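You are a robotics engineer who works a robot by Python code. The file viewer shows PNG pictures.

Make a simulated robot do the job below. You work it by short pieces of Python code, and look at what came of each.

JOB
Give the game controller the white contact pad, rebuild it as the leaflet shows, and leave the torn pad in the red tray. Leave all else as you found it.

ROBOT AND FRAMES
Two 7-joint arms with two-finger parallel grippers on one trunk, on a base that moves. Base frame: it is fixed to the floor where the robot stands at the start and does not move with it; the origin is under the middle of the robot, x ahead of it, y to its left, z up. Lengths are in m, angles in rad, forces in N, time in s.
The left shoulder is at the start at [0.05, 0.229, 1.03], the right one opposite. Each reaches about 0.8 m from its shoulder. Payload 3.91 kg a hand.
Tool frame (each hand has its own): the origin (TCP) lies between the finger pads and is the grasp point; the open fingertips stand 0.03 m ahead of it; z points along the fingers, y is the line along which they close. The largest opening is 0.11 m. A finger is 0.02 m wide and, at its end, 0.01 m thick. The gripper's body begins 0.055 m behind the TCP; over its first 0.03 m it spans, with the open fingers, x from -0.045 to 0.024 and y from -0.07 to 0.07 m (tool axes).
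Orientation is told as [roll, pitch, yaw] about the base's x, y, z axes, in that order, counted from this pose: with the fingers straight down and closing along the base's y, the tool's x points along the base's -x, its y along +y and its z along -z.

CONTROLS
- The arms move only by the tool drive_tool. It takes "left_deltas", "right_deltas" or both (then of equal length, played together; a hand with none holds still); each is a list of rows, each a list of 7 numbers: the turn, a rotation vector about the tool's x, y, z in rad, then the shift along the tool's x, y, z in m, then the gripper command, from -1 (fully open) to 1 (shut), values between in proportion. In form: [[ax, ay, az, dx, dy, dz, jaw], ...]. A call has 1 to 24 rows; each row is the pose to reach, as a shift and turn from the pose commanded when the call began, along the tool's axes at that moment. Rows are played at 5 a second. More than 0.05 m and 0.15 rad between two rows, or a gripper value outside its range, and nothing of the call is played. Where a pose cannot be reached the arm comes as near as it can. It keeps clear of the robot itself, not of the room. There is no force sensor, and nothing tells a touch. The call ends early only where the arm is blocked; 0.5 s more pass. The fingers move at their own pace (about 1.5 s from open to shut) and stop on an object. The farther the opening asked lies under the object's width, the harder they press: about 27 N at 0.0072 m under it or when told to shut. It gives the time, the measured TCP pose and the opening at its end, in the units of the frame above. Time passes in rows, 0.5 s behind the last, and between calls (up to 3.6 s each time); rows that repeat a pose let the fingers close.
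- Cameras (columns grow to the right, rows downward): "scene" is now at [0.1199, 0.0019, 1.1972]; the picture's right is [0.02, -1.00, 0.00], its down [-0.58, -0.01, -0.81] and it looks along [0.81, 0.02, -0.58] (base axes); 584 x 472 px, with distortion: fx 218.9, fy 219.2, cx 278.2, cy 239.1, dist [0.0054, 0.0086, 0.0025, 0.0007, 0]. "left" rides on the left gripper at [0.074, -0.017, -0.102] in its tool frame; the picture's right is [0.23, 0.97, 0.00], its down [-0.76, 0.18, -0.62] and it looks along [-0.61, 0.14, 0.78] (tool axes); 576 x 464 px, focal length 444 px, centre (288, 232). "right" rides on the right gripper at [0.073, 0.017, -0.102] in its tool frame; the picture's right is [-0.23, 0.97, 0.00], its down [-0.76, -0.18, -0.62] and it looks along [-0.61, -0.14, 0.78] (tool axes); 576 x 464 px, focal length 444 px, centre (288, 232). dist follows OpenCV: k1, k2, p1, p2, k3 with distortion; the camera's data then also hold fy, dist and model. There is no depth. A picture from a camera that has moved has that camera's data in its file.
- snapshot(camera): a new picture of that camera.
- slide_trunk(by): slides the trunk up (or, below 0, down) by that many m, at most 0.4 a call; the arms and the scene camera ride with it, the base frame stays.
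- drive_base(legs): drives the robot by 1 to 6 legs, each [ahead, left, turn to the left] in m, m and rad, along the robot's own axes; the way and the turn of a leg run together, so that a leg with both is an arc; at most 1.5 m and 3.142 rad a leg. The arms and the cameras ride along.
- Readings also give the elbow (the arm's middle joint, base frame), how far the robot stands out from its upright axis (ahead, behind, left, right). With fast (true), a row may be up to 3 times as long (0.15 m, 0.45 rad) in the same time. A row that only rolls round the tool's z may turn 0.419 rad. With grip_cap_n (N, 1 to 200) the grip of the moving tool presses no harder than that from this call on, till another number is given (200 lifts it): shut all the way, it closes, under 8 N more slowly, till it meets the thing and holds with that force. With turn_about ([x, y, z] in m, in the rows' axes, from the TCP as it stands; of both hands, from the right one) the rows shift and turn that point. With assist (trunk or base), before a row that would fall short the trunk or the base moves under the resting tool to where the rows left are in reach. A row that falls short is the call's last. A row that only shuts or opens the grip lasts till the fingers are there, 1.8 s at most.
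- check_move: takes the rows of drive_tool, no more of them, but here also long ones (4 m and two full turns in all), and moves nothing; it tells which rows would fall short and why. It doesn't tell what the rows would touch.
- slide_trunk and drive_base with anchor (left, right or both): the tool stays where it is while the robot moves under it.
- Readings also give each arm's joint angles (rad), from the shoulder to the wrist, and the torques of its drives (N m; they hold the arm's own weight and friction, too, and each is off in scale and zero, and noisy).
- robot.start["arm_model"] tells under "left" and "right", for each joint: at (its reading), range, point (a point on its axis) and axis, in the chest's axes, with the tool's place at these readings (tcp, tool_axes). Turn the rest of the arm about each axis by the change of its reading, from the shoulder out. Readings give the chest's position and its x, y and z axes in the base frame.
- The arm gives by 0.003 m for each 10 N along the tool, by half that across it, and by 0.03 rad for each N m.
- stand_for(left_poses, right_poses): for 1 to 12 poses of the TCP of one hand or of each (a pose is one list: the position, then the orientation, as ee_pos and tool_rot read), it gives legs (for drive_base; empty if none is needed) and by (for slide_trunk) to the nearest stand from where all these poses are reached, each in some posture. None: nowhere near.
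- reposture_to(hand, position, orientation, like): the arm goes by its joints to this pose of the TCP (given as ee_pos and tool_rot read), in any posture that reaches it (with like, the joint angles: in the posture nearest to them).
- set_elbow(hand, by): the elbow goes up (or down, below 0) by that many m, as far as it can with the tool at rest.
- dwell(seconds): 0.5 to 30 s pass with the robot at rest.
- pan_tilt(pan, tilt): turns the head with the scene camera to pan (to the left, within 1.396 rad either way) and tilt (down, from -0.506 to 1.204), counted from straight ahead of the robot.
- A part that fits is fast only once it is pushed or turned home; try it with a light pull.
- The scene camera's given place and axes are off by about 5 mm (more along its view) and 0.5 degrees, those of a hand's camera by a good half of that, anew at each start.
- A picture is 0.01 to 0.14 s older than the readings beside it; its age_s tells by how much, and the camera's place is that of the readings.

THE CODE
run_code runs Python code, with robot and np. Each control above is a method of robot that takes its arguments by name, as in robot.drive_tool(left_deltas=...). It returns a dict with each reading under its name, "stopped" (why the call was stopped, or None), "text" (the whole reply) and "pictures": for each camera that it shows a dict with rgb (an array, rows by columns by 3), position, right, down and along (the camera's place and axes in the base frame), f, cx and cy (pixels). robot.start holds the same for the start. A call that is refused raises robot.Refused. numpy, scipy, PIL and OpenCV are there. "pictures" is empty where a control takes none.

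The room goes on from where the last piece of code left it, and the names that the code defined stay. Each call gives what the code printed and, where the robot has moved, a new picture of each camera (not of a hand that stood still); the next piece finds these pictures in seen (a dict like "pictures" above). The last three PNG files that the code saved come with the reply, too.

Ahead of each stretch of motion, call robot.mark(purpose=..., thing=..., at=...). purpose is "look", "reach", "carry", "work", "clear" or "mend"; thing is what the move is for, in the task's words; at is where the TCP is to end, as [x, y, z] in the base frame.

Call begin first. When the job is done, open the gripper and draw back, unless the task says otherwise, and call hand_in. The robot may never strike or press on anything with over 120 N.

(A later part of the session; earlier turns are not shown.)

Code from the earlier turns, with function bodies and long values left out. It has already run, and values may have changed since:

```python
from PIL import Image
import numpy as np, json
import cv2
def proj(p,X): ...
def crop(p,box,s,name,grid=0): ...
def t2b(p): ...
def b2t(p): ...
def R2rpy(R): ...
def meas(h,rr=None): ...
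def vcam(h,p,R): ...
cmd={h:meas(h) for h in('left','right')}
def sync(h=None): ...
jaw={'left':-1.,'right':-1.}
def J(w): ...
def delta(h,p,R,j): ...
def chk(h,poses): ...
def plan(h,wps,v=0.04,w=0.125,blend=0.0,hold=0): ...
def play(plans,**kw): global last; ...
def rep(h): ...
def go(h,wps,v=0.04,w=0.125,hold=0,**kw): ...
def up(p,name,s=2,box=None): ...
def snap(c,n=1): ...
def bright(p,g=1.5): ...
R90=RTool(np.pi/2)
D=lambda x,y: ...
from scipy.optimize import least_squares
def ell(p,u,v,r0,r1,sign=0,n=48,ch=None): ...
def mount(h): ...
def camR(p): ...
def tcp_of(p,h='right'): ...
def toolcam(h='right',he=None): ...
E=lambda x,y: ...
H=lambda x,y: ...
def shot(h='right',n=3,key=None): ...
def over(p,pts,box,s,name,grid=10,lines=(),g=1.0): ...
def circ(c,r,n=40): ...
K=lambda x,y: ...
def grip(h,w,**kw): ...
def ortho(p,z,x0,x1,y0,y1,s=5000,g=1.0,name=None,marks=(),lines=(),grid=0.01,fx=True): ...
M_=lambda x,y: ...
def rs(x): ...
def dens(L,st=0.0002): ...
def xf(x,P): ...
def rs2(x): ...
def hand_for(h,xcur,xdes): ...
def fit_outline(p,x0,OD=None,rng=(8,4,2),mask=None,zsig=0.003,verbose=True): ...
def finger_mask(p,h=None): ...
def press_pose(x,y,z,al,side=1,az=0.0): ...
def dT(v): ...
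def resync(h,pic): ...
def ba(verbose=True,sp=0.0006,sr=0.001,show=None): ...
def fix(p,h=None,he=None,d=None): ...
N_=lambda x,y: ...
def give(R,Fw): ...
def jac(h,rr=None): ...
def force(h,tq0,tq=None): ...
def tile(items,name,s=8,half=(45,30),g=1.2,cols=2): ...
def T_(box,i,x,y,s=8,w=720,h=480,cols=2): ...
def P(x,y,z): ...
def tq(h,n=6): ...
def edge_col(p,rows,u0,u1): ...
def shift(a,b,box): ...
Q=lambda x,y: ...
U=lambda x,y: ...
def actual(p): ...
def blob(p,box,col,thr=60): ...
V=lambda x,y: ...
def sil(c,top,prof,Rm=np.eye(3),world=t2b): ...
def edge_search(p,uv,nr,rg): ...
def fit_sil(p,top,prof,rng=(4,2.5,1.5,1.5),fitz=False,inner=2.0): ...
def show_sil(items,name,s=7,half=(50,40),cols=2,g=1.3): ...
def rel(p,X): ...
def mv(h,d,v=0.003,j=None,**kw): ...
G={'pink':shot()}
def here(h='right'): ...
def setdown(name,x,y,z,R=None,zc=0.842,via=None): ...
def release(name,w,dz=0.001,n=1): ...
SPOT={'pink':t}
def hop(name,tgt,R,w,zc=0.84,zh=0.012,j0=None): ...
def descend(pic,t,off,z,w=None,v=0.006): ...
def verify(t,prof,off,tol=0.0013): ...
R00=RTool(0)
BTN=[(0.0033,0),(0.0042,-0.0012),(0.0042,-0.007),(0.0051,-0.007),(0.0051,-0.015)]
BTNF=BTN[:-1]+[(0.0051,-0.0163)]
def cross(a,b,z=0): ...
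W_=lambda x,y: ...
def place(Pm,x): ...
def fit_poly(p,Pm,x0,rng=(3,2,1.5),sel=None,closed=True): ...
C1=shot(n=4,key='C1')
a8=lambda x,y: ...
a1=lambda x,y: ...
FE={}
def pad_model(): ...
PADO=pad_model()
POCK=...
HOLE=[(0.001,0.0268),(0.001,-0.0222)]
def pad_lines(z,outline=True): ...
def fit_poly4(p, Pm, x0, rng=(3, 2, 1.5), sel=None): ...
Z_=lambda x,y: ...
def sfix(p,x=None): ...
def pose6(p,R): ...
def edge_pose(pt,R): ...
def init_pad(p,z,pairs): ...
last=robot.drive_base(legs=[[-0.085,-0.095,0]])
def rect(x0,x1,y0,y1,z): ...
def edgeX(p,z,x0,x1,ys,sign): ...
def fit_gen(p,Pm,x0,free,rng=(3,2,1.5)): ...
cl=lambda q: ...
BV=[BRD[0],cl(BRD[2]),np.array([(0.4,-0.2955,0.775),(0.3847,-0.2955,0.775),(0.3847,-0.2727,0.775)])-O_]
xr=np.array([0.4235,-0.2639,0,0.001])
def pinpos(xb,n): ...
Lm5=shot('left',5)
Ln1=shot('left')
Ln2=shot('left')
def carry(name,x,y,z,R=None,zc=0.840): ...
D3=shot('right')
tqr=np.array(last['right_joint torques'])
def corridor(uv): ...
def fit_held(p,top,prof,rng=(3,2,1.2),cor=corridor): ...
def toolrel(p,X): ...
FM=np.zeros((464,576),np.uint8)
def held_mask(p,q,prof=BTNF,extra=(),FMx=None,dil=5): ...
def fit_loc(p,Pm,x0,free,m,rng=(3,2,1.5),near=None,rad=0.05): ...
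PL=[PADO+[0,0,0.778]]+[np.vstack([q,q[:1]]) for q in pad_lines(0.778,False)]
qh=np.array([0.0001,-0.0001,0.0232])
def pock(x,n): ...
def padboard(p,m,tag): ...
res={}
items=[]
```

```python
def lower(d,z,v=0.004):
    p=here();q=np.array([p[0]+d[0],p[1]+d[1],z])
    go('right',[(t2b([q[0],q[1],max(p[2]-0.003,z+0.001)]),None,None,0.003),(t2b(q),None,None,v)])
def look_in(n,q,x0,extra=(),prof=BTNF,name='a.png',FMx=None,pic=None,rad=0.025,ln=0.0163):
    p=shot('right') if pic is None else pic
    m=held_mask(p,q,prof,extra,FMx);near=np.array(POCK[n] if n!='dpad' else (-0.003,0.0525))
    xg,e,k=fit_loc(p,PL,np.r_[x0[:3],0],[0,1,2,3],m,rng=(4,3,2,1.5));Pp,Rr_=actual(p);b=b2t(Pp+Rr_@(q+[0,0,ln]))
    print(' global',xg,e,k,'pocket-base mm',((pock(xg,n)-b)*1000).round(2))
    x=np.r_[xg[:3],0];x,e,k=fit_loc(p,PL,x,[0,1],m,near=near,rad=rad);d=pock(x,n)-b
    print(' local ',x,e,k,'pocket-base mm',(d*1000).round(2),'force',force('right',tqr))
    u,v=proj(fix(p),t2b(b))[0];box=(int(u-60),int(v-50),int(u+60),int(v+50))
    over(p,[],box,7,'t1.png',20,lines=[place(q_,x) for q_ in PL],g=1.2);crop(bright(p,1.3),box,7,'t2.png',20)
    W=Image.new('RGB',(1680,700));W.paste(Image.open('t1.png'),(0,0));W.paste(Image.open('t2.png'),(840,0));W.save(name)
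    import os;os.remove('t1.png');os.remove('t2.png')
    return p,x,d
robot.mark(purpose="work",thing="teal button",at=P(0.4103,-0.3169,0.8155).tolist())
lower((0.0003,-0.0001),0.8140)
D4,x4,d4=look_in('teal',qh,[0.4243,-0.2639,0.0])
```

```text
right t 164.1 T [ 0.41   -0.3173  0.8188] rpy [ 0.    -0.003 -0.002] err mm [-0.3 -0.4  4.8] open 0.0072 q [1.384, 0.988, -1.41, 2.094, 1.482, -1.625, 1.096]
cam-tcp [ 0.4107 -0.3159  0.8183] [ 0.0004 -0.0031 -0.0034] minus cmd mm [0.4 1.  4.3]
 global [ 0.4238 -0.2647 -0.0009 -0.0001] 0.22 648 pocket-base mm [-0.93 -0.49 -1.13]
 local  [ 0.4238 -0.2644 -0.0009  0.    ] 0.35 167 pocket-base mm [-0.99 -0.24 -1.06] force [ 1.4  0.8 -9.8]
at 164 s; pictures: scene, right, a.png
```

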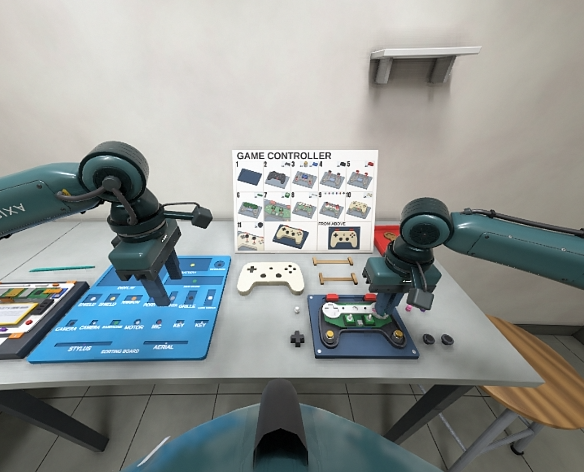

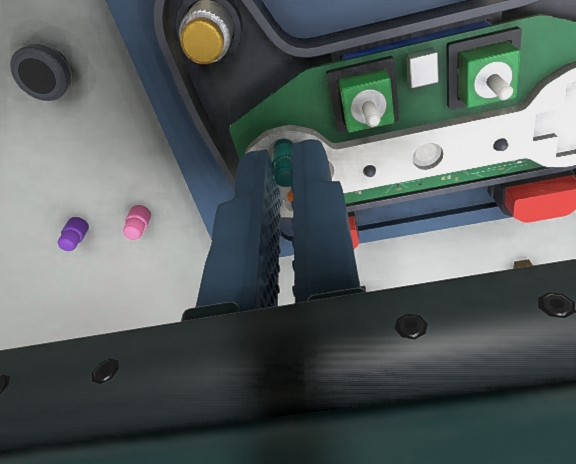

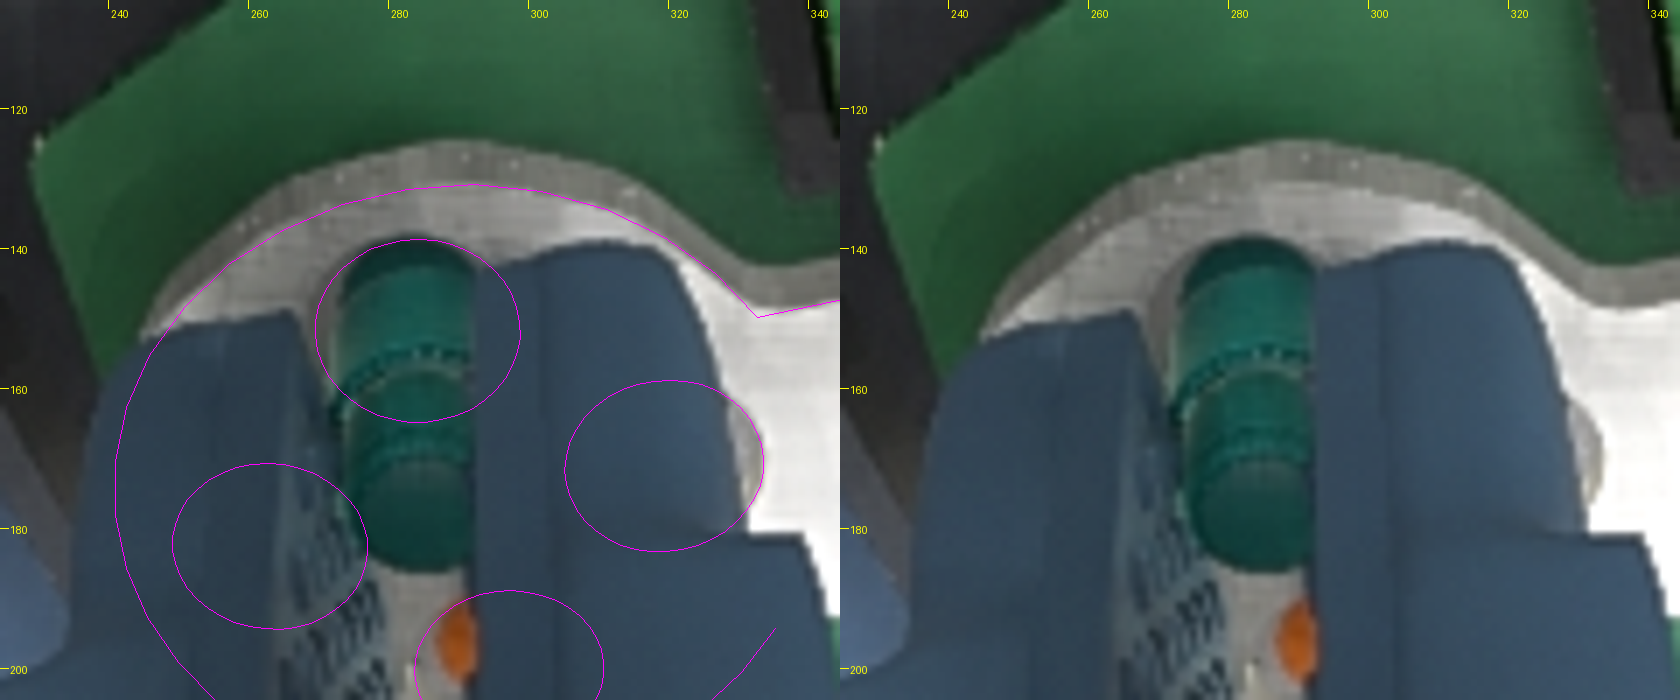

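```python
def look_in(n,q,x0,extra=(),prof=BTNF,name='a.png',FMx=None,pic=None,rad=0.025,ln=0.0163,dz=0.001):
    p=shot('right') if pic is None else pic
    m=held_mask(p,q,prof,extra,FMx);near=np.array(POCK[n] if n!='dpad' else (-0.003,0.0525))
    xg,e,k=fit_loc(p,PL,np.r_[x0[:3],dz],[0,1,2,3],m,rng=(4,3,2,1.5));Pp,Rr_=actual(p);b=b2t(Pp+Rr_@(q+[0,0,ln]))
    print(' global',xg,e,k,'pocket-base mm',((pock(xg,n)-b)*1000).round(2))
    x=np.r_[xg[:3],dz];x,e,k=fit_loc(p,PL,x,[0,1],m,near=near,rad=rad);d=pock(x,n)-b
    print(' local ',x,e,k,'pocket-base mm',(d*1000).round(2),'force',force('right',tqr))
    u,v=proj(fix(p),t2b(b))[0];box=(int(u-60),int(v-50),int(u+60),int(v+50))
    over(p,[],box,7,'t1.png',20,lines=[place(q_,x)+[0,0,dz] for q_ in PL],g=1.2);crop(bright(p,1.3),box,7,'t2.png',20)
    W=Image.new('RGB',(1680,700));W.paste(Image.open('t1.png'),(0,0));W.paste(Image.open('t2.png'),(840,0));W.save(name)
    import os;os.remove('t1.png');os.remove('t2.png')
    return p,x,d
_=look_in('teal',qh,x4,pic=D3);_=look_in('teal',qh,x4,pic=D4)
robot.mark(purpose="work",thing="teal button",at=P(0.4092,-0.3171,0.8165).tolist())
p_=here();R=cmd['right'][1]
play({'right':[(P(p_[0]-0.0002,p_[1],0.8175),R,jaw['right']),(P(p_[0]-0.0010,p_[1]-0.0002,0.8198),R,jaw['right']),(P(p_[0]-0.0013,p_[1]-0.0003,0.8198),R,jaw['right'])]})
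D5,x5,d5=look_in('teal',qh,x4)
```

```text
global [ 0.4245 -0.264  -0.0005 -0.0001] 0.21 687 pocket-base mm [ 0.47 -0.28 -6.85]
 local  [ 0.4239 -0.2638 -0.0005  0.001 ] 0.24 178 pocket-base mm [-0.11 -0.02 -5.75] force [ 1.4  0.8 -9.8]
 global [ 0.4238 -0.2647 -0.0009 -0.    ] 0.21 646 pocket-base mm [-0.94 -0.5  -1.1 ]
 local  [ 0.4232 -0.2644 -0.0009  0.001 ] 0.31 167 pocket-base mm [-1.53 -0.24 -0.06] force [ 1.4  0.8 -9.8]
right t 164.8 T [ 0.4109 -0.3161  0.821 ] rpy [ 0.001  0.    -0.002] err mm [1.9 1.1 1.2] open 0.0072 q [1.386, 0.988, -1.407, 2.098, 1.487, -1.63, 1.1]
cam-tcp [ 0.4105 -0.3161  0.8185] [ 0.0004 -0.0005 -0.0014] minus cmd mm [ 1.5  1.1 -1.3]
 global [ 0.4247 -0.2642 -0.0042  0.0008] 0.21 640 pocket-base mm [-0.46 -0.47 -1.47]
 local  [ 0.4245 -0.264  -0.0042  0.001 ] 0.3 157 pocket-base mm [-0.58 -0.21 -1.27] force [-0.8 -0.8  0.5]
at 165 s; pictures: scene, a.png
```

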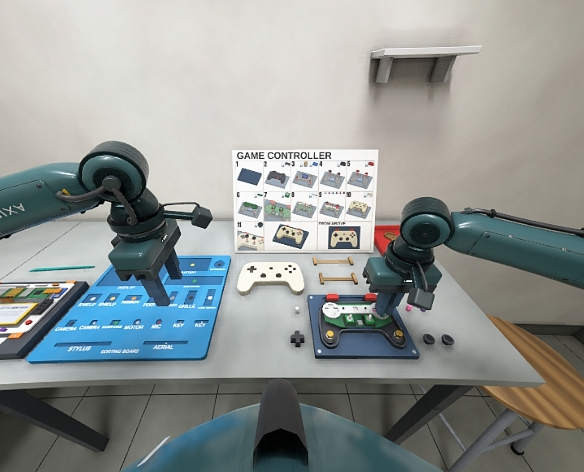

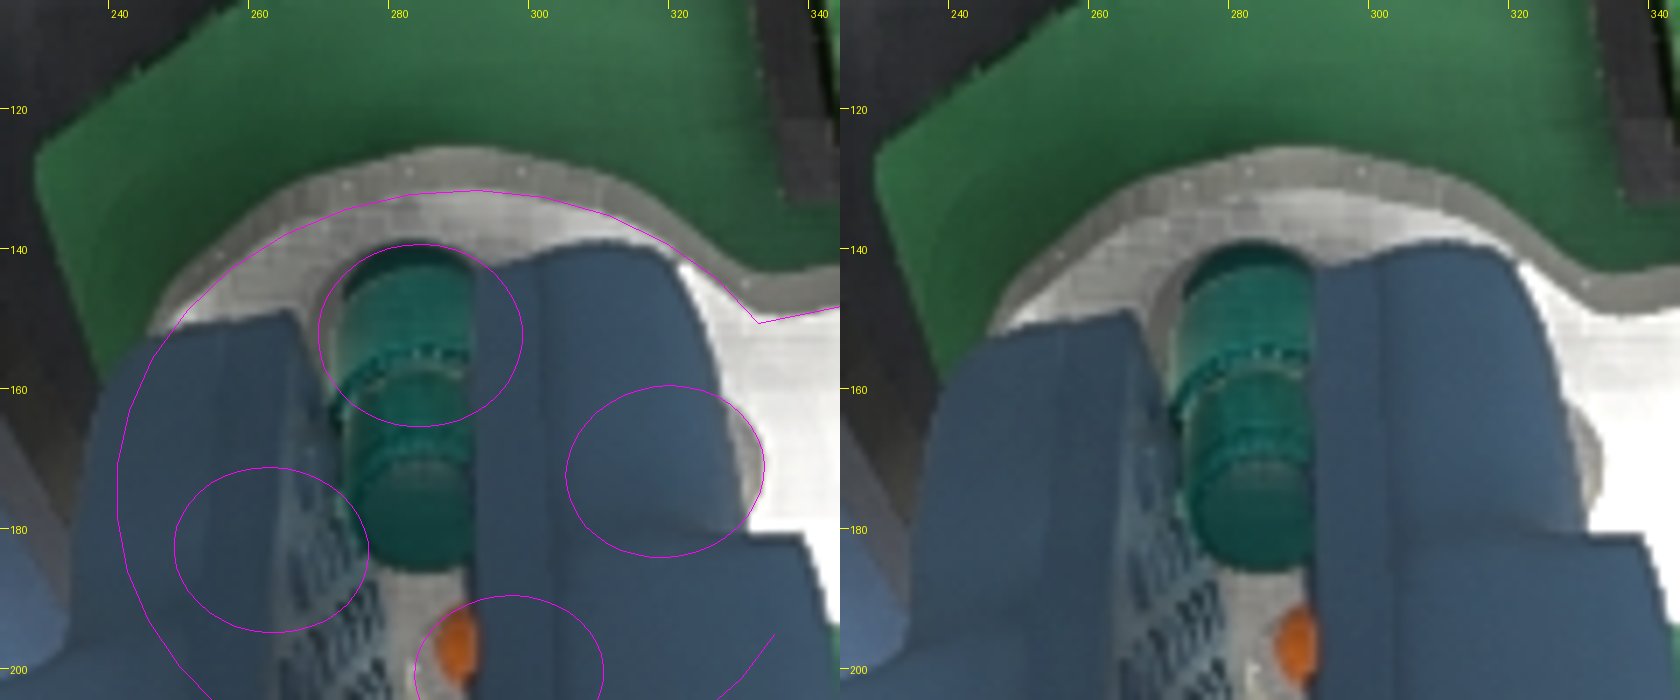

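```python
p_=here();R=cmd['right'][1]
play({'right':[(P(p_[0]-0.0006,p_[1]-0.0002,0.8192),R,jaw['right']),(P(p_[0]-0.0006,p_[1]-0.0002,0.8172),R,jaw['right']),(P(p_[0]-0.0006,p_[1]-0.0002,0.8150),R,jaw['right'])]})
D6,x6_,d6=look_in('teal',qh,x4)
```

```text
right t 165.7 T [ 0.4089 -0.3165  0.8161] rpy [ 0.001  0.    -0.003] err mm [0.5 0.9 1.1] open 0.0072 q [1.377, 0.993, -1.41, 2.101, 1.478, -1.621, 1.098]
cam-tcp [ 0.4081 -0.3172  0.815 ] [-0.0002 -0.0005 -0.0035] minus cmd mm [-0.3  0.2  0. ]
 global [ 0.4236 -0.2642 -0.0062 -0.0002] 0.18 556 pocket-base mm [0.57 0.39 1.73]
 local  [ 0.4229 -0.2639 -0.0062  0.001 ] 0.32 99 pocket-base mm [-0.13  0.6   2.93] force [-0.1  0.2 -2.5]
at 166 s; pictures: scene, right, a.png
```

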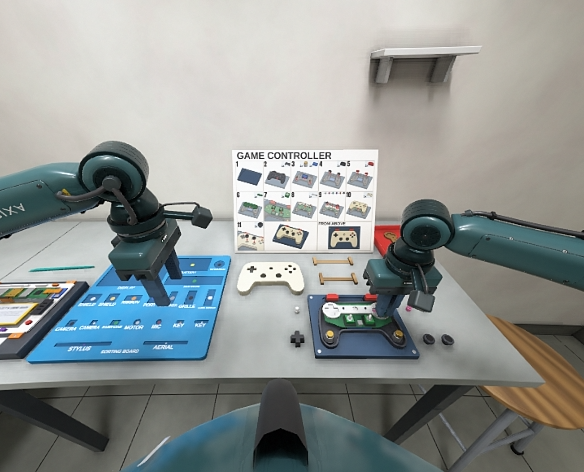

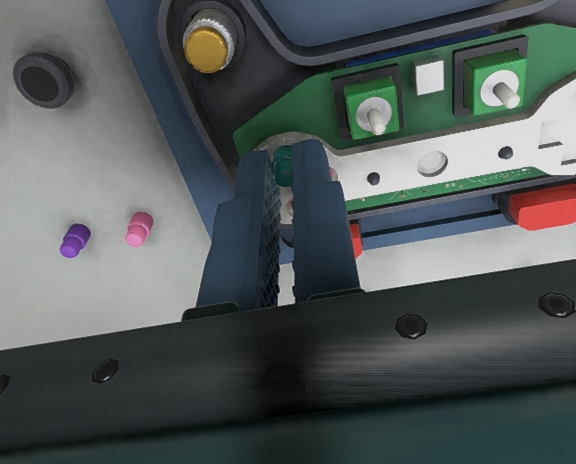

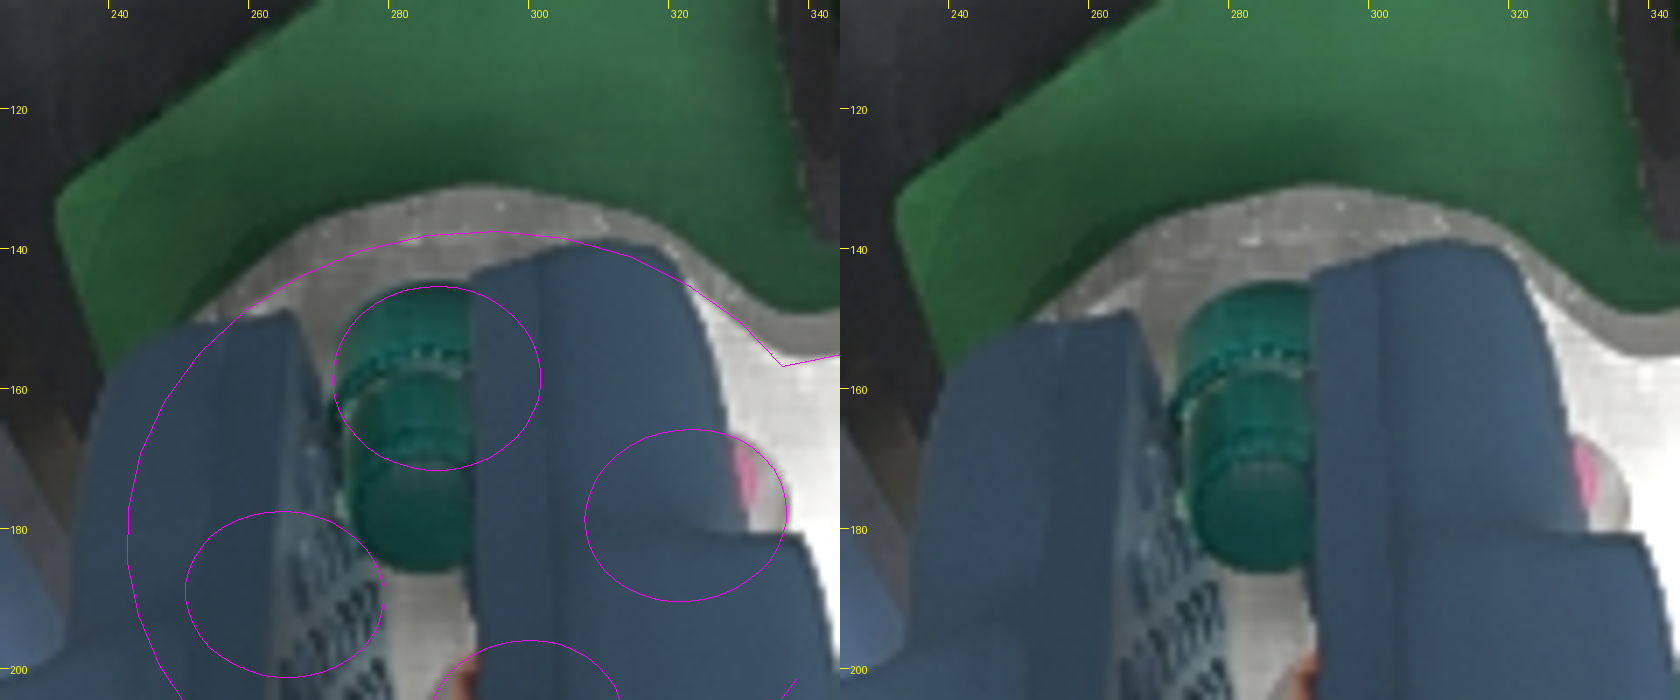

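```python
p_=here();R=cmd['right'][1]
play({'right':[(P(p_[0],p_[1]+0.0002,0.8132),R,jaw['right']),(P(p_[0],p_[1]+0.0002,0.8118),R,jaw['right'])]})
print(force('right',tqr))
robot.mark(purpose="clear",thing="teal button",at=P(p_[0],p_[1],0.835).tolist())
play({'right':[(P(p_[0]+0.0002,p_[1]+0.0003,0.8150),R,jaw['right']),(P(p_[0]+0.0002,p_[1]+0.0003,0.8160),R,J(0.016)),(P(p_[0]+0.0002,p_[1]+0.0003,0.8165),R,J(0.016))]})
D7=shot('right')
hop('orange button',[0.5303,-0.3642,0.7905],R00,0.018)
D8=shot('right'); t1,e,k=fit_sil(D8,SPOT['orange'],BTNF); print(t1,e,k,rel(D8,t1))
show_sil([(D7,[(np.array([0.4085,-0.3165,0.793]),BTN)]),(D8,[(t1,BTNF)])],'a.png')
s_=snap('scene',3); crop(s_,(280,260,460,380),6,'b.png')
```

```text
right t 166.3 T [ 0.4089 -0.3165  0.8161] rpy [-0.003 -0.003 -0.005] err mm [0.5 0.7 4.3] open 0.0072 q [1.375, 0.993, -1.41, 2.101, 1.475, -1.621, 1.098]
[  1.7   0.9 -11.9]
right t 167.2 T [ 0.409  -0.315   0.8166] rpy [-0.003 -0.003 -0.003] err mm [0.4 2.1 0.1] open 0.0162 q [1.377, 0.99, -1.408, 2.103, 1.477, -1.625, 1.103]
cam-tcp [ 0.4088 -0.3168  0.8155] [-0.0027 -0.0027 -0.0023] minus cmd mm [ 0.2  0.3 -1. ]
right t 169.7 T [ 0.5311 -0.3626  0.8029] rpy [ 0.001  0.    -0.001] err mm [0.8 1.6 0.4] open 0.0179 q [1.386, 0.838, -1.407, 1.557, 1.449, -1.593, 0.709]
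cam-tcp [ 0.5308 -0.3646  0.8008] [ 0.0019  0.0006 -0.0031] minus cmd mm [ 0.5 -0.4 -1.7]
[ 0.5297 -0.365   0.7663] 0.38 103 [-0.0013 -0.0015 -0.0356]
at 170 s; pictures: scene, right, a.png, b.png
```

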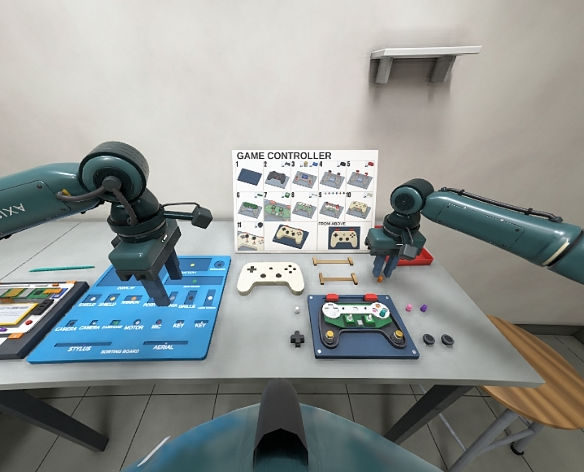

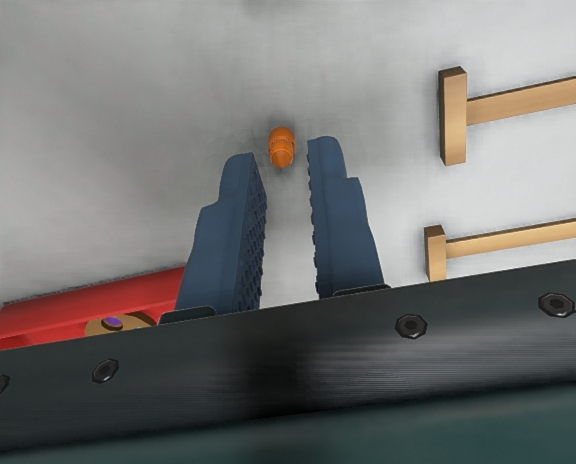

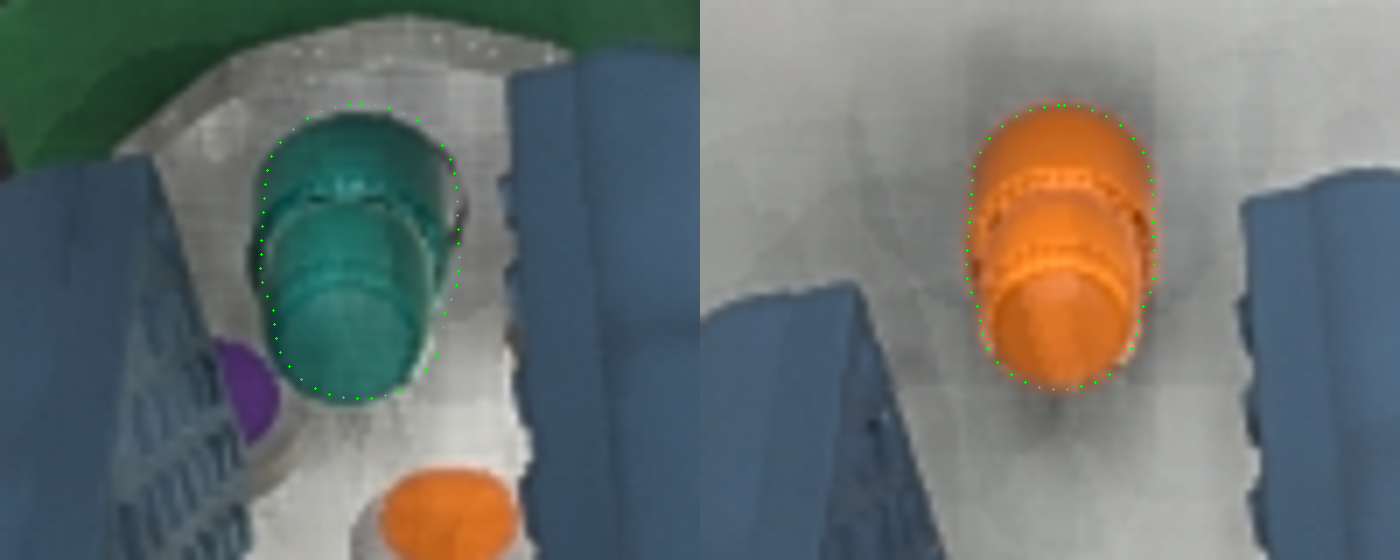

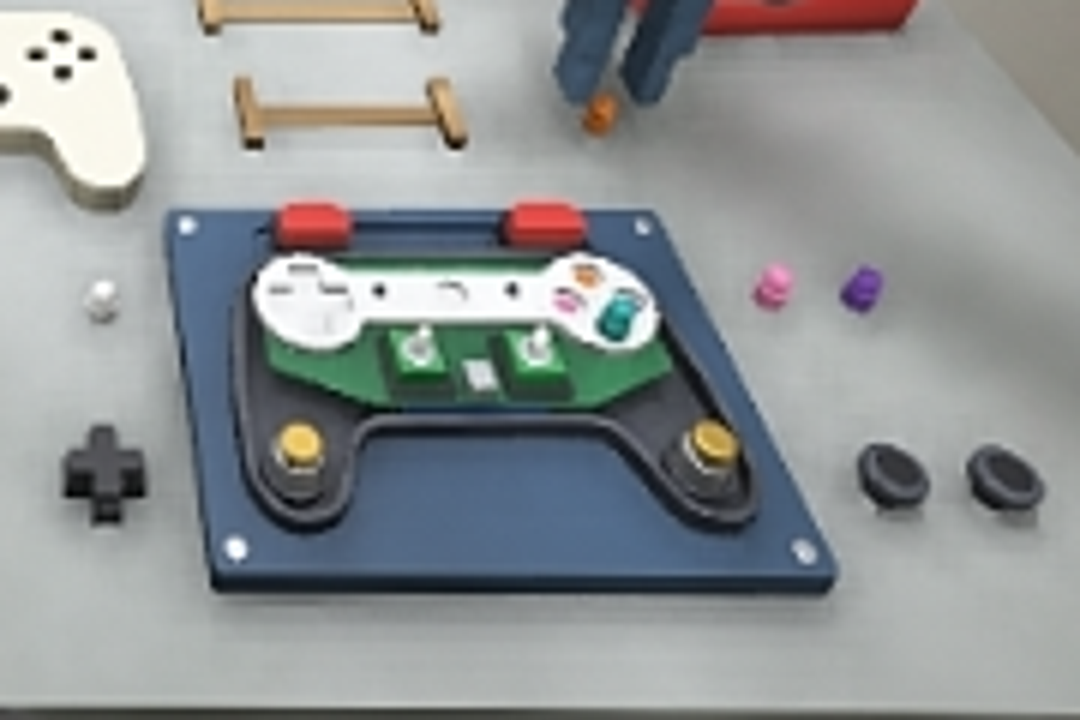

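```python
def pick(pic,t,off,prof=BTNF,z=0.7893,wg=0.003):
    descend(pic,t,off,z)
    p1,t2=verify(t,prof,np.array(off),tol=0.0016)
    grip('right',wg)
    p2=shot('right'); Pp,Rr_=actual(p2); q=toolrel(p2,t2); q[1]=0
    t3,e,k=fit_held(p2,b2t(Pp+Rr_@q),prof); q3=toolrel(p2,t3)
    print('in hand: before',toolrel(p1,t2)*1000,'after',q3*1000,e,k)
    return p1,p2,t2,t3,q3
def carry(name,x,y,z,R=None,zc=0.842):
    p=here();R=cmd['right'][1] if R is None else R
    robot.mark(purpose="carry",thing=name,at=P(x,y,0.816).tolist())
    e=np.array([x,y]);d=e-p[:2];u=d/np.linalg.norm(d)
    a=p[:2]+u*0.02;b=e-u*0.012
    go('right',[(P(p[0],p[1],p[2]+0.012),None,None,0.012),(P(*(p[:2]+u*0.004),zc-0.015),None,None,0.025),(P(*a,zc),None,None,0.025),(P(*b,zc),R,None),(P(x,y,z+0.011),R,None,0.012),(P(x,y,z),R,None,0.007)],v=0.03)
p1,E1,t2,t3,q3=pick(D8,t1,(0,0))
show_sil([(p1,[(t2,BTNF)]),(E1,[(t3,BTNF)])],'b.png')
qh=np.array([q3[0],-0.0001,q3[2]])
assert abs(q3[0])<0.002
carry('orange button',0.4312+qh[0],-0.3167,0.8215)
tqr=np.array(last['right_joint torques'])
EX=[(np.array([0.4087,-0.3167,0.793]),BTN)]
E2,x2,d2=look_in('orange',qh,[0.4232,-0.264,-0.004],extra=EX)
```

```text
right t 170.8 T [ 0.5294 -0.3644  0.79  ] rpy [ 0.001  0.    -0.003] err mm [0.4 1.3 0.7] open 0.0179 q [1.361, 0.845, -1.412, 1.56, 1.435, -1.571, 0.705]
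cam-tcp [ 0.5292 -0.3642  0.7895] [ 0.0017  0.0012 -0.0029] minus cmd mm [0.2 1.4 0.2]
verify [ 0.5298 -0.3641  0.7663] 0.33 111 rel [ 0.0005  0.0003 -0.0234]
right t 171.6 T [ 0.5294 -0.3643  0.79  ] rpy [ 0.001  0.    -0.003] err mm [0.4 1.4 0.7] open 0.0076 q [1.361, 0.843, -1.412, 1.56, 1.435, -1.571, 0.705]
cam-tcp [ 0.5292 -0.3641  0.7895] [ 0.0018  0.0011 -0.0027] minus cmd mm [0.2 1.6 0.2]
in hand: before [-0.5627  0.2208 23.4416] after [-0.8972  0.2432 23.4454] 0.12 43
right t 173.9 T [ 0.4302 -0.3157  0.8213] rpy [ 0.001  0.    -0.003] err mm [-0.1  1.  -0.2] open 0.0076 q [1.379, 0.953, -1.398, 2.016, 1.48, -1.632, 1.051]
cam-tcp [ 0.43   -0.3167  0.8194] [ 0.0018  0.0003 -0.003 ] minus cmd mm [-0.3  0.  -2.1]
 global [ 0.4234 -0.2642 -0.0053 -0.0006] 0.24 807 pocket-base mm [ 0.45 -0.54 -3.24]
 local  [ 0.4228 -0.2638 -0.0053  0.001 ] 0.29 211 pocket-base mm [-0.1  -0.07 -1.63] force [0. 0. 0.]
at 174 s; pictures: scene, right, b.png, a.png
```

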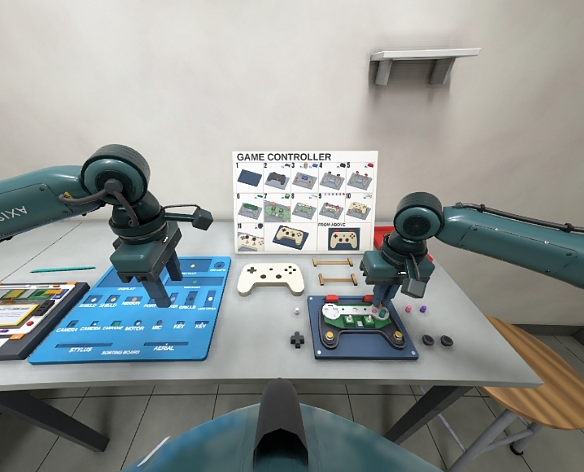

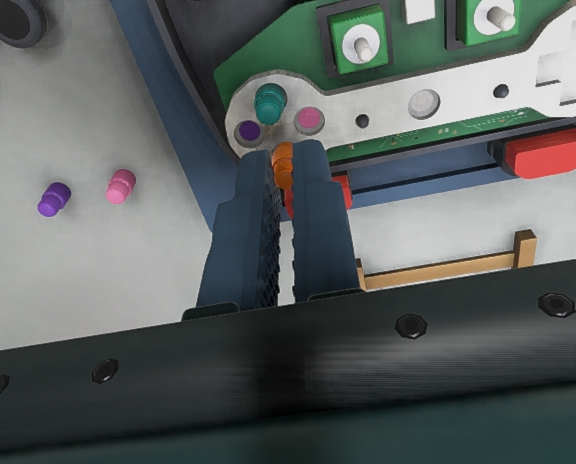

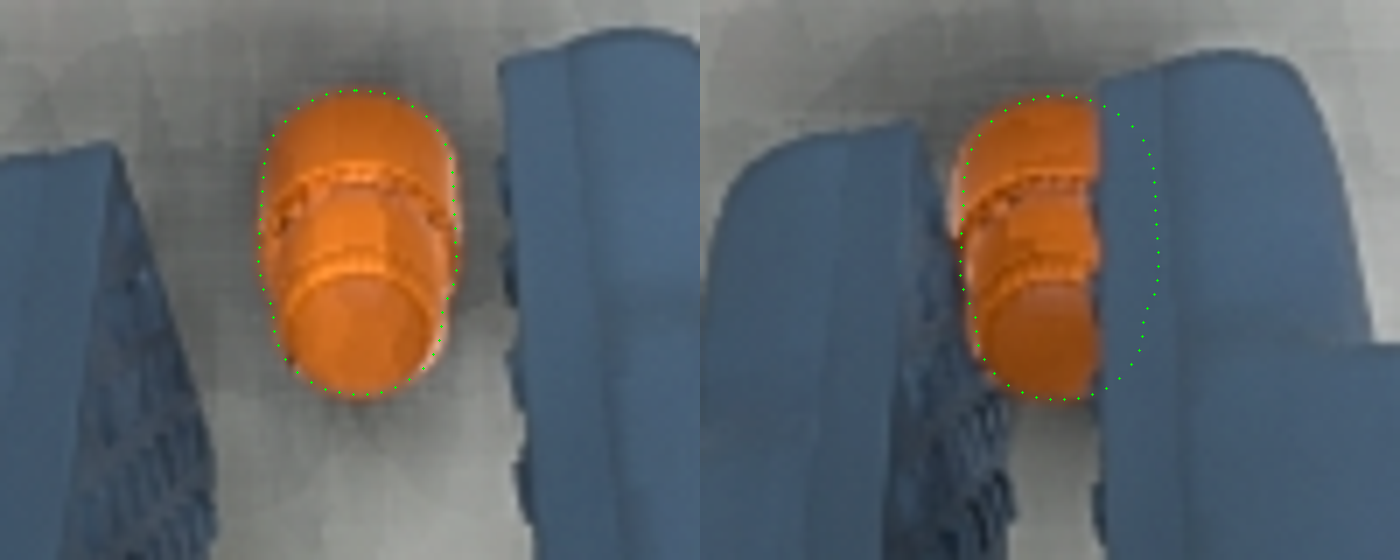

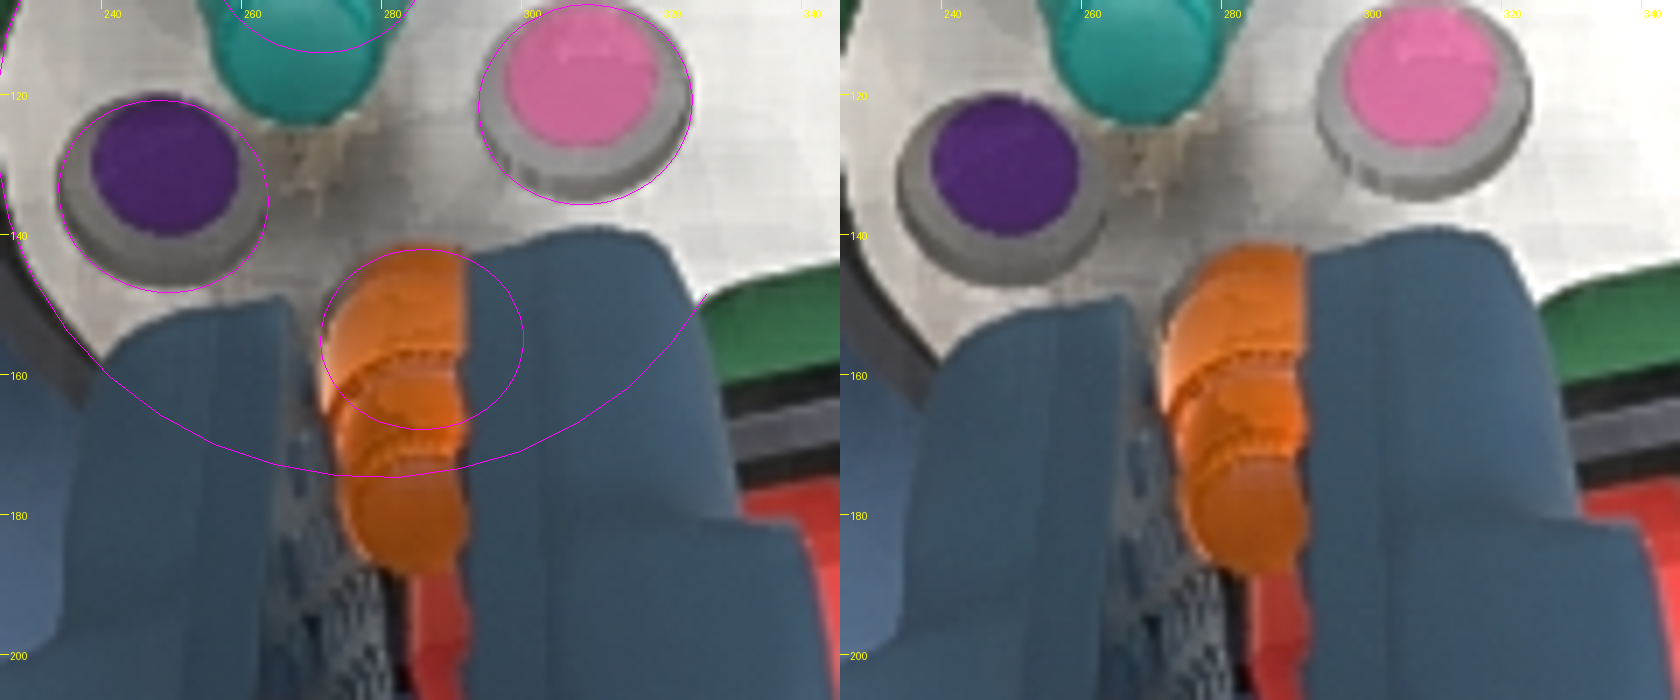

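```python
def lower(name,d,z):
    p=here();R=cmd['right'][1];q=np.array([p[0]+d[0],p[1]+d[1]]);robot.mark(purpose="work",thing=name,at=P(*q,z).tolist())
    n=max(2,int(np.ceil((p[2]-z)/0.0024)));zs=np.linspace(p[2],z,n+1)[1:]
    if np.hypot(*d)>0.0004: zs=np.r_[p[2]-0.0006,zs]
    play({'right':[(P(*q,zz),R,jaw['right']) for zz in zs]})
lower('orange button',(-0.0001,-0.0001),0.8148)
E3,x3,d3=look_in('orange',qh,x2,extra=EX)
```

```text
right t 174.8 T [ 0.4297 -0.3155  0.8157] rpy [ 0.001  0.    -0.003] err mm [-0.5  1.3  0.9] open 0.0076 q [1.368, 0.953, -1.403, 2.014, 1.468, -1.621, 1.051]
cam-tcp [ 0.4295 -0.3159  0.8152] [ 0.0037  0.0031 -0.0016] minus cmd mm [-0.7  0.9  0.4]
 global [ 0.423  -0.2634 -0.0082  0.0002] 0.22 720 pocket-base mm [ 0.44 -0.34  2.46]
 local  [ 0.4228 -0.2632 -0.0082  0.001 ] 0.29 157 pocket-base mm [ 0.3  -0.07  3.29] force [ 0.4  0.8 -3.5]
at 175 s; pictures: scene, right, a.png
```

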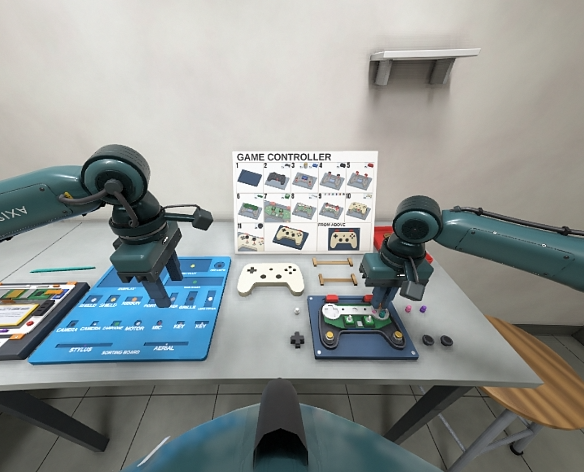

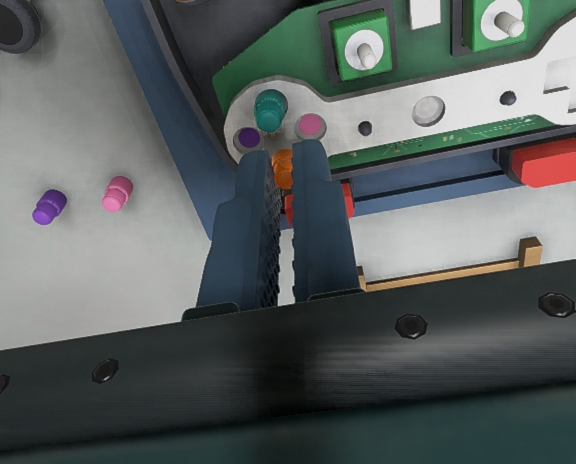

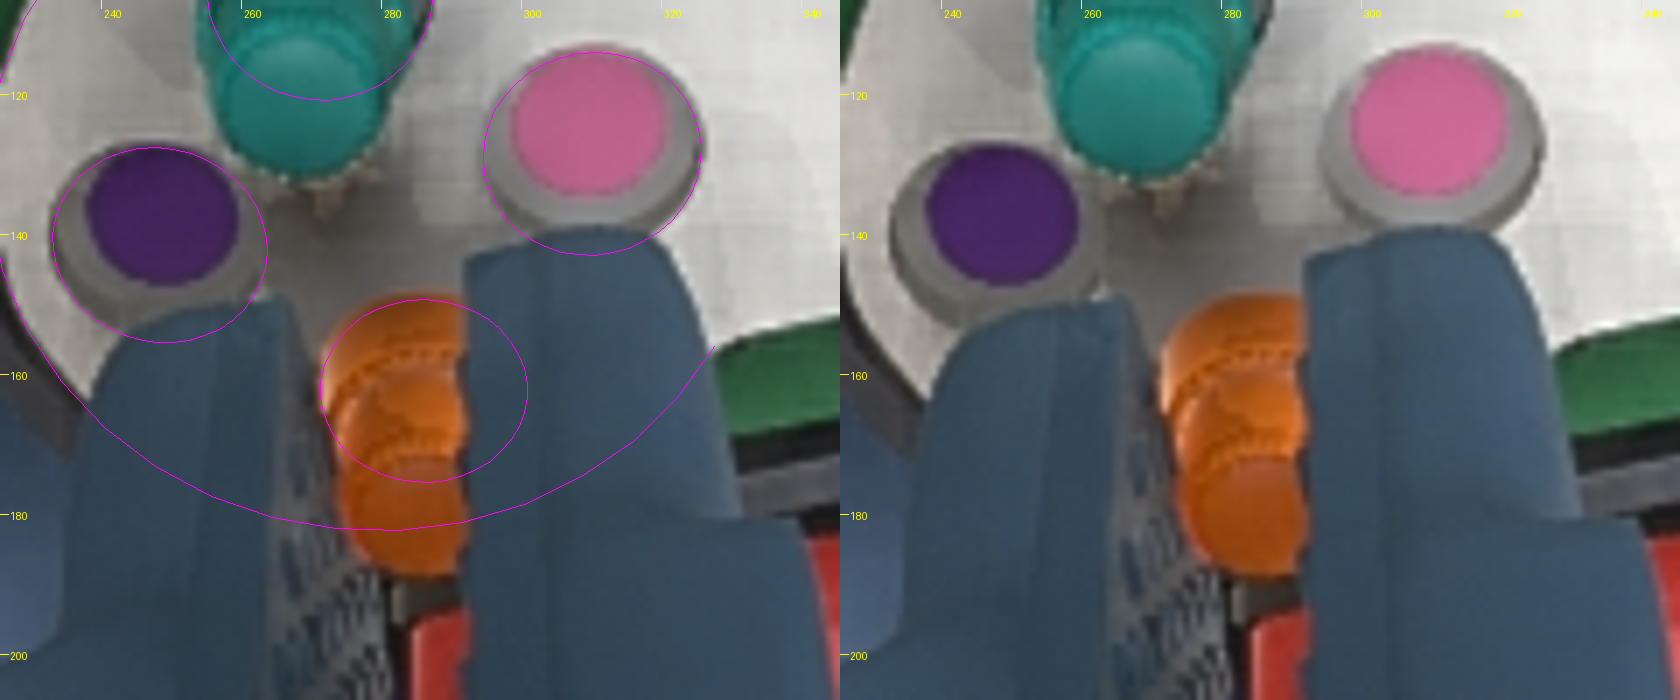

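```python
def home(name,w=0.016,z=0.812,zr=0.8160):
    p=here();R=cmd['right'][1];j=jaw['right']
    play({'right':[(P(p[0],p[1],(p[2]+z)/2),R,j),(P(p[0],p[1],z),R,j)]});print('press',force('right',tqr))
    robot.mark(purpose="clear",thing=name,at=P(p[0],p[1],0.835).tolist())
    play({'right':[(P(p[0],p[1],zr-0.001),R,j),(P(p[0],p[1],zr),R,J(w)),(P(p[0],p[1],zr+0.0005),R,J(w))]})
    return shot('right')
print(chk('right',[(P(0.4413,-0.392,0.84),R90),(P(0.4413,-0.392,0.789),R90),(P(0.42,-0.30,0.815),R90),(P(0.4351,-0.1394,0.789),R90),(P(0.3689,-0.1357,0.789),R90),(P(0.55,-0.09,0.787),R90)]))
E4=home('orange button')
hop('pink button',[0.4411,-0.3922,0.7905],R90,0.018)
E5=shot('right'); t1,e,k=fit_sil(E5,SPOT['pink'],BTNF); print(t1,e,k,rel(E5,t1))
u1,e,k=fit_sil(E5,SPOT['purple'],BTNF); print(u1,e,k)
show_sil([(E4,[(np.array([0.4308,-0.3162,0.7925]),BTN)]),(E5,[(t1,BTNF)])],'a.png')
```

```text
every row is in reach
right t 175.4 T [ 0.4296 -0.3154  0.8157] rpy [ 0.002 -0.001 -0.004] err mm [-0.6  1.4  3.7] open 0.0076 q [1.367, 0.953, -1.403, 2.016, 1.466, -1.62, 1.049]
press [  1.6   1.6 -10. ]
right t 176.2 T [ 0.4289 -0.3155  0.816 ] rpy [ 0.002  0.001 -0.004] err mm [-1.3  1.3 -0.5] open 0.0163 q [1.367, 0.951, -1.401, 2.018, 1.466, -1.621, 1.054]
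cam-tcp [ 0.4292 -0.3172  0.8159] [ 0.0008 -0.0024 -0.0037] minus cmd mm [-1.  -0.4 -0.6]
right t 180.3 T [ 0.4414 -0.3925  0.8021] rpy [0.001 0.004 1.571] err mm [ 0.3 -0.3 -0.4] open 0.0172 q [1.312, 1.117, -1.384, 1.941, 1.447, -1.573, -0.757]
cam-tcp [ 0.44   -0.3918  0.8008] [0.001  0.0038 1.5695] minus cmd mm [-1.1  0.4 -1.7]
[ 0.4411 -0.3977  0.7663] 0.2 104 [ 0.0003 -0.0056 -0.0352]
[ 0.4402 -0.4313  0.7663] 0.33 109
at 180 s; pictures: scene, right, a.png
```

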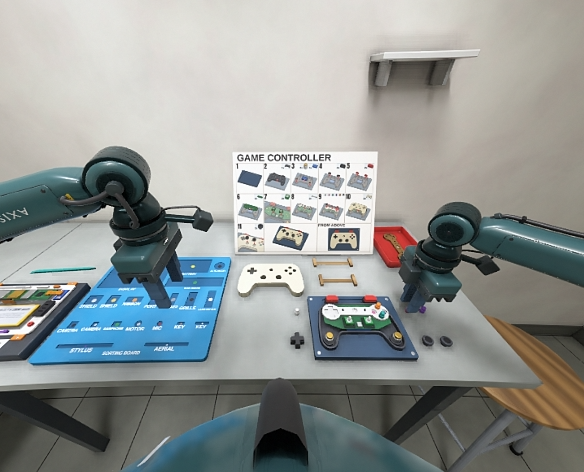

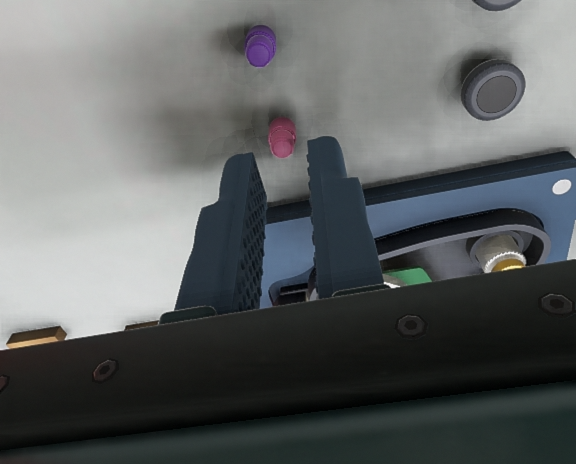

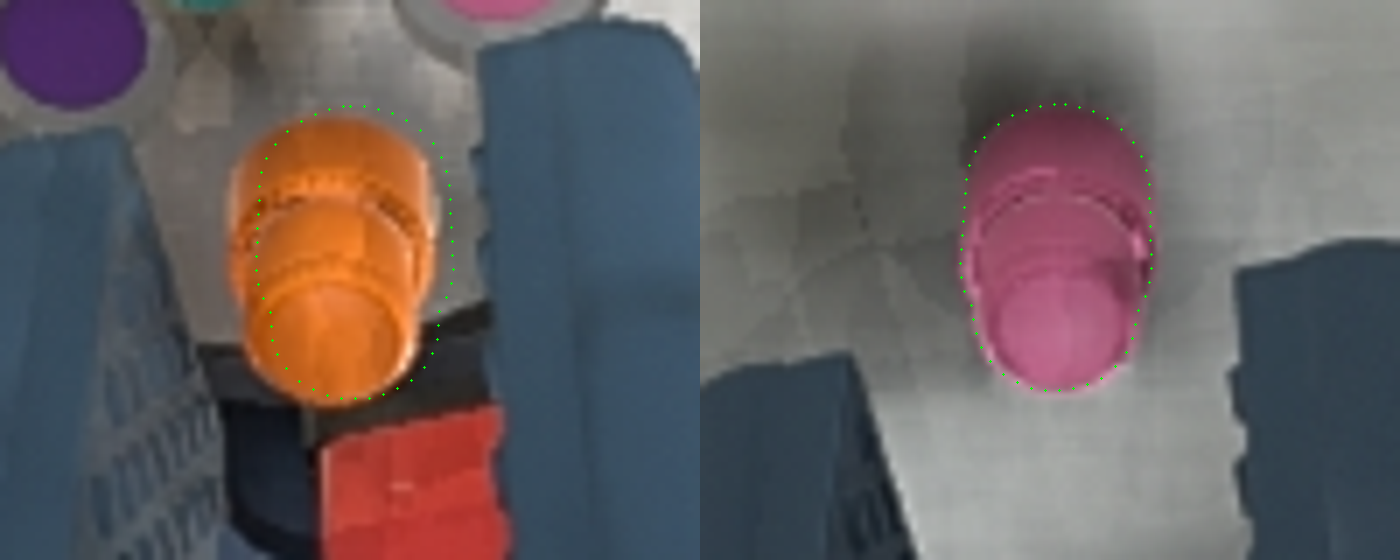

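```python
p1,F1,t2,t3,q3=pick(E5,t1,(0,-0.0050))
show_sil([(p1,[(t2,BTNF)]),(F1,[(t3,BTNF)])],'b.png')
qb=toolrel(p1,t2)
qh=np.array([(q3[0]+qb[0])/2,-0.0001,q3[2]])
assert 0.0038<qh[0]<0.0068
carry('pink button',0.4199,-0.3050+qh[0],0.8215)
tqr=np.array(last['right_joint torques'])
EX=[(np.array([0.4085,-0.3165,0.7925]),BTN),(np.array([0.4308,-0.3168,0.7925]),BTN)]
F2,x2,d2=look_in('pink',qh,[0.423,-0.2637,-0.005],extra=EX,rad=0.035)
```

```text
right t 181.4 T [ 0.4418 -0.3914  0.789 ] rpy [0.002 0.005 1.57 ] err mm [ 0.4  1.4 -0.3] open 0.0172 q [1.288, 1.112, -1.395, 1.934, 1.426, -1.546, -0.759]
cam-tcp [ 0.4412 -0.3911  0.7887] [0.0029 0.0033 1.5677] minus cmd mm [-0.2  1.7 -0.6]
verify [ 0.4407 -0.3968  0.7663] 0.16 112 rel [-0.0009 -0.0055 -0.0226]
right t 182.2 T [ 0.4416 -0.3915  0.7892] rpy [0.002 0.    1.571] err mm [ 0.2  1.3 -0.1] open 0.0072 q [1.286, 1.114, -1.393, 1.934, 1.429, -1.543, -0.763]
cam-tcp [ 0.4405 -0.392   0.7883] [ 0.003  -0.0002  1.5692] minus cmd mm [-0.9  0.8 -1. ]
in hand: before [ 5.4602  0.7683 22.5754] after [ 5.7557 -0.359  22.4303] 0.24 50
right t 184.4 T [ 0.42   -0.2986  0.8205] rpy [0.003 0.    1.569] err mm [ 0.1  0.8 -1. ] open 0.0076 q [1.396, 0.918, -1.414, 2.053, 1.487, -1.637, -0.449]
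cam-tcp [ 0.4191 -0.2982  0.8207] [ 0.0021 -0.0014  1.5689] minus cmd mm [-0.8  1.2 -0.8]
 global [ 0.4221 -0.2639 -0.004   0.0014] 0.27 367 pocket-base mm [-0.59 -1.18 -2.42]
 local  [ 0.4222 -0.2638 -0.004   0.001 ] 0.27 344 pocket-base mm [-0.54 -1.03 -2.85] force [0. 0. 0.]
at 184 s; pictures: scene, right, b.png, a.png
```

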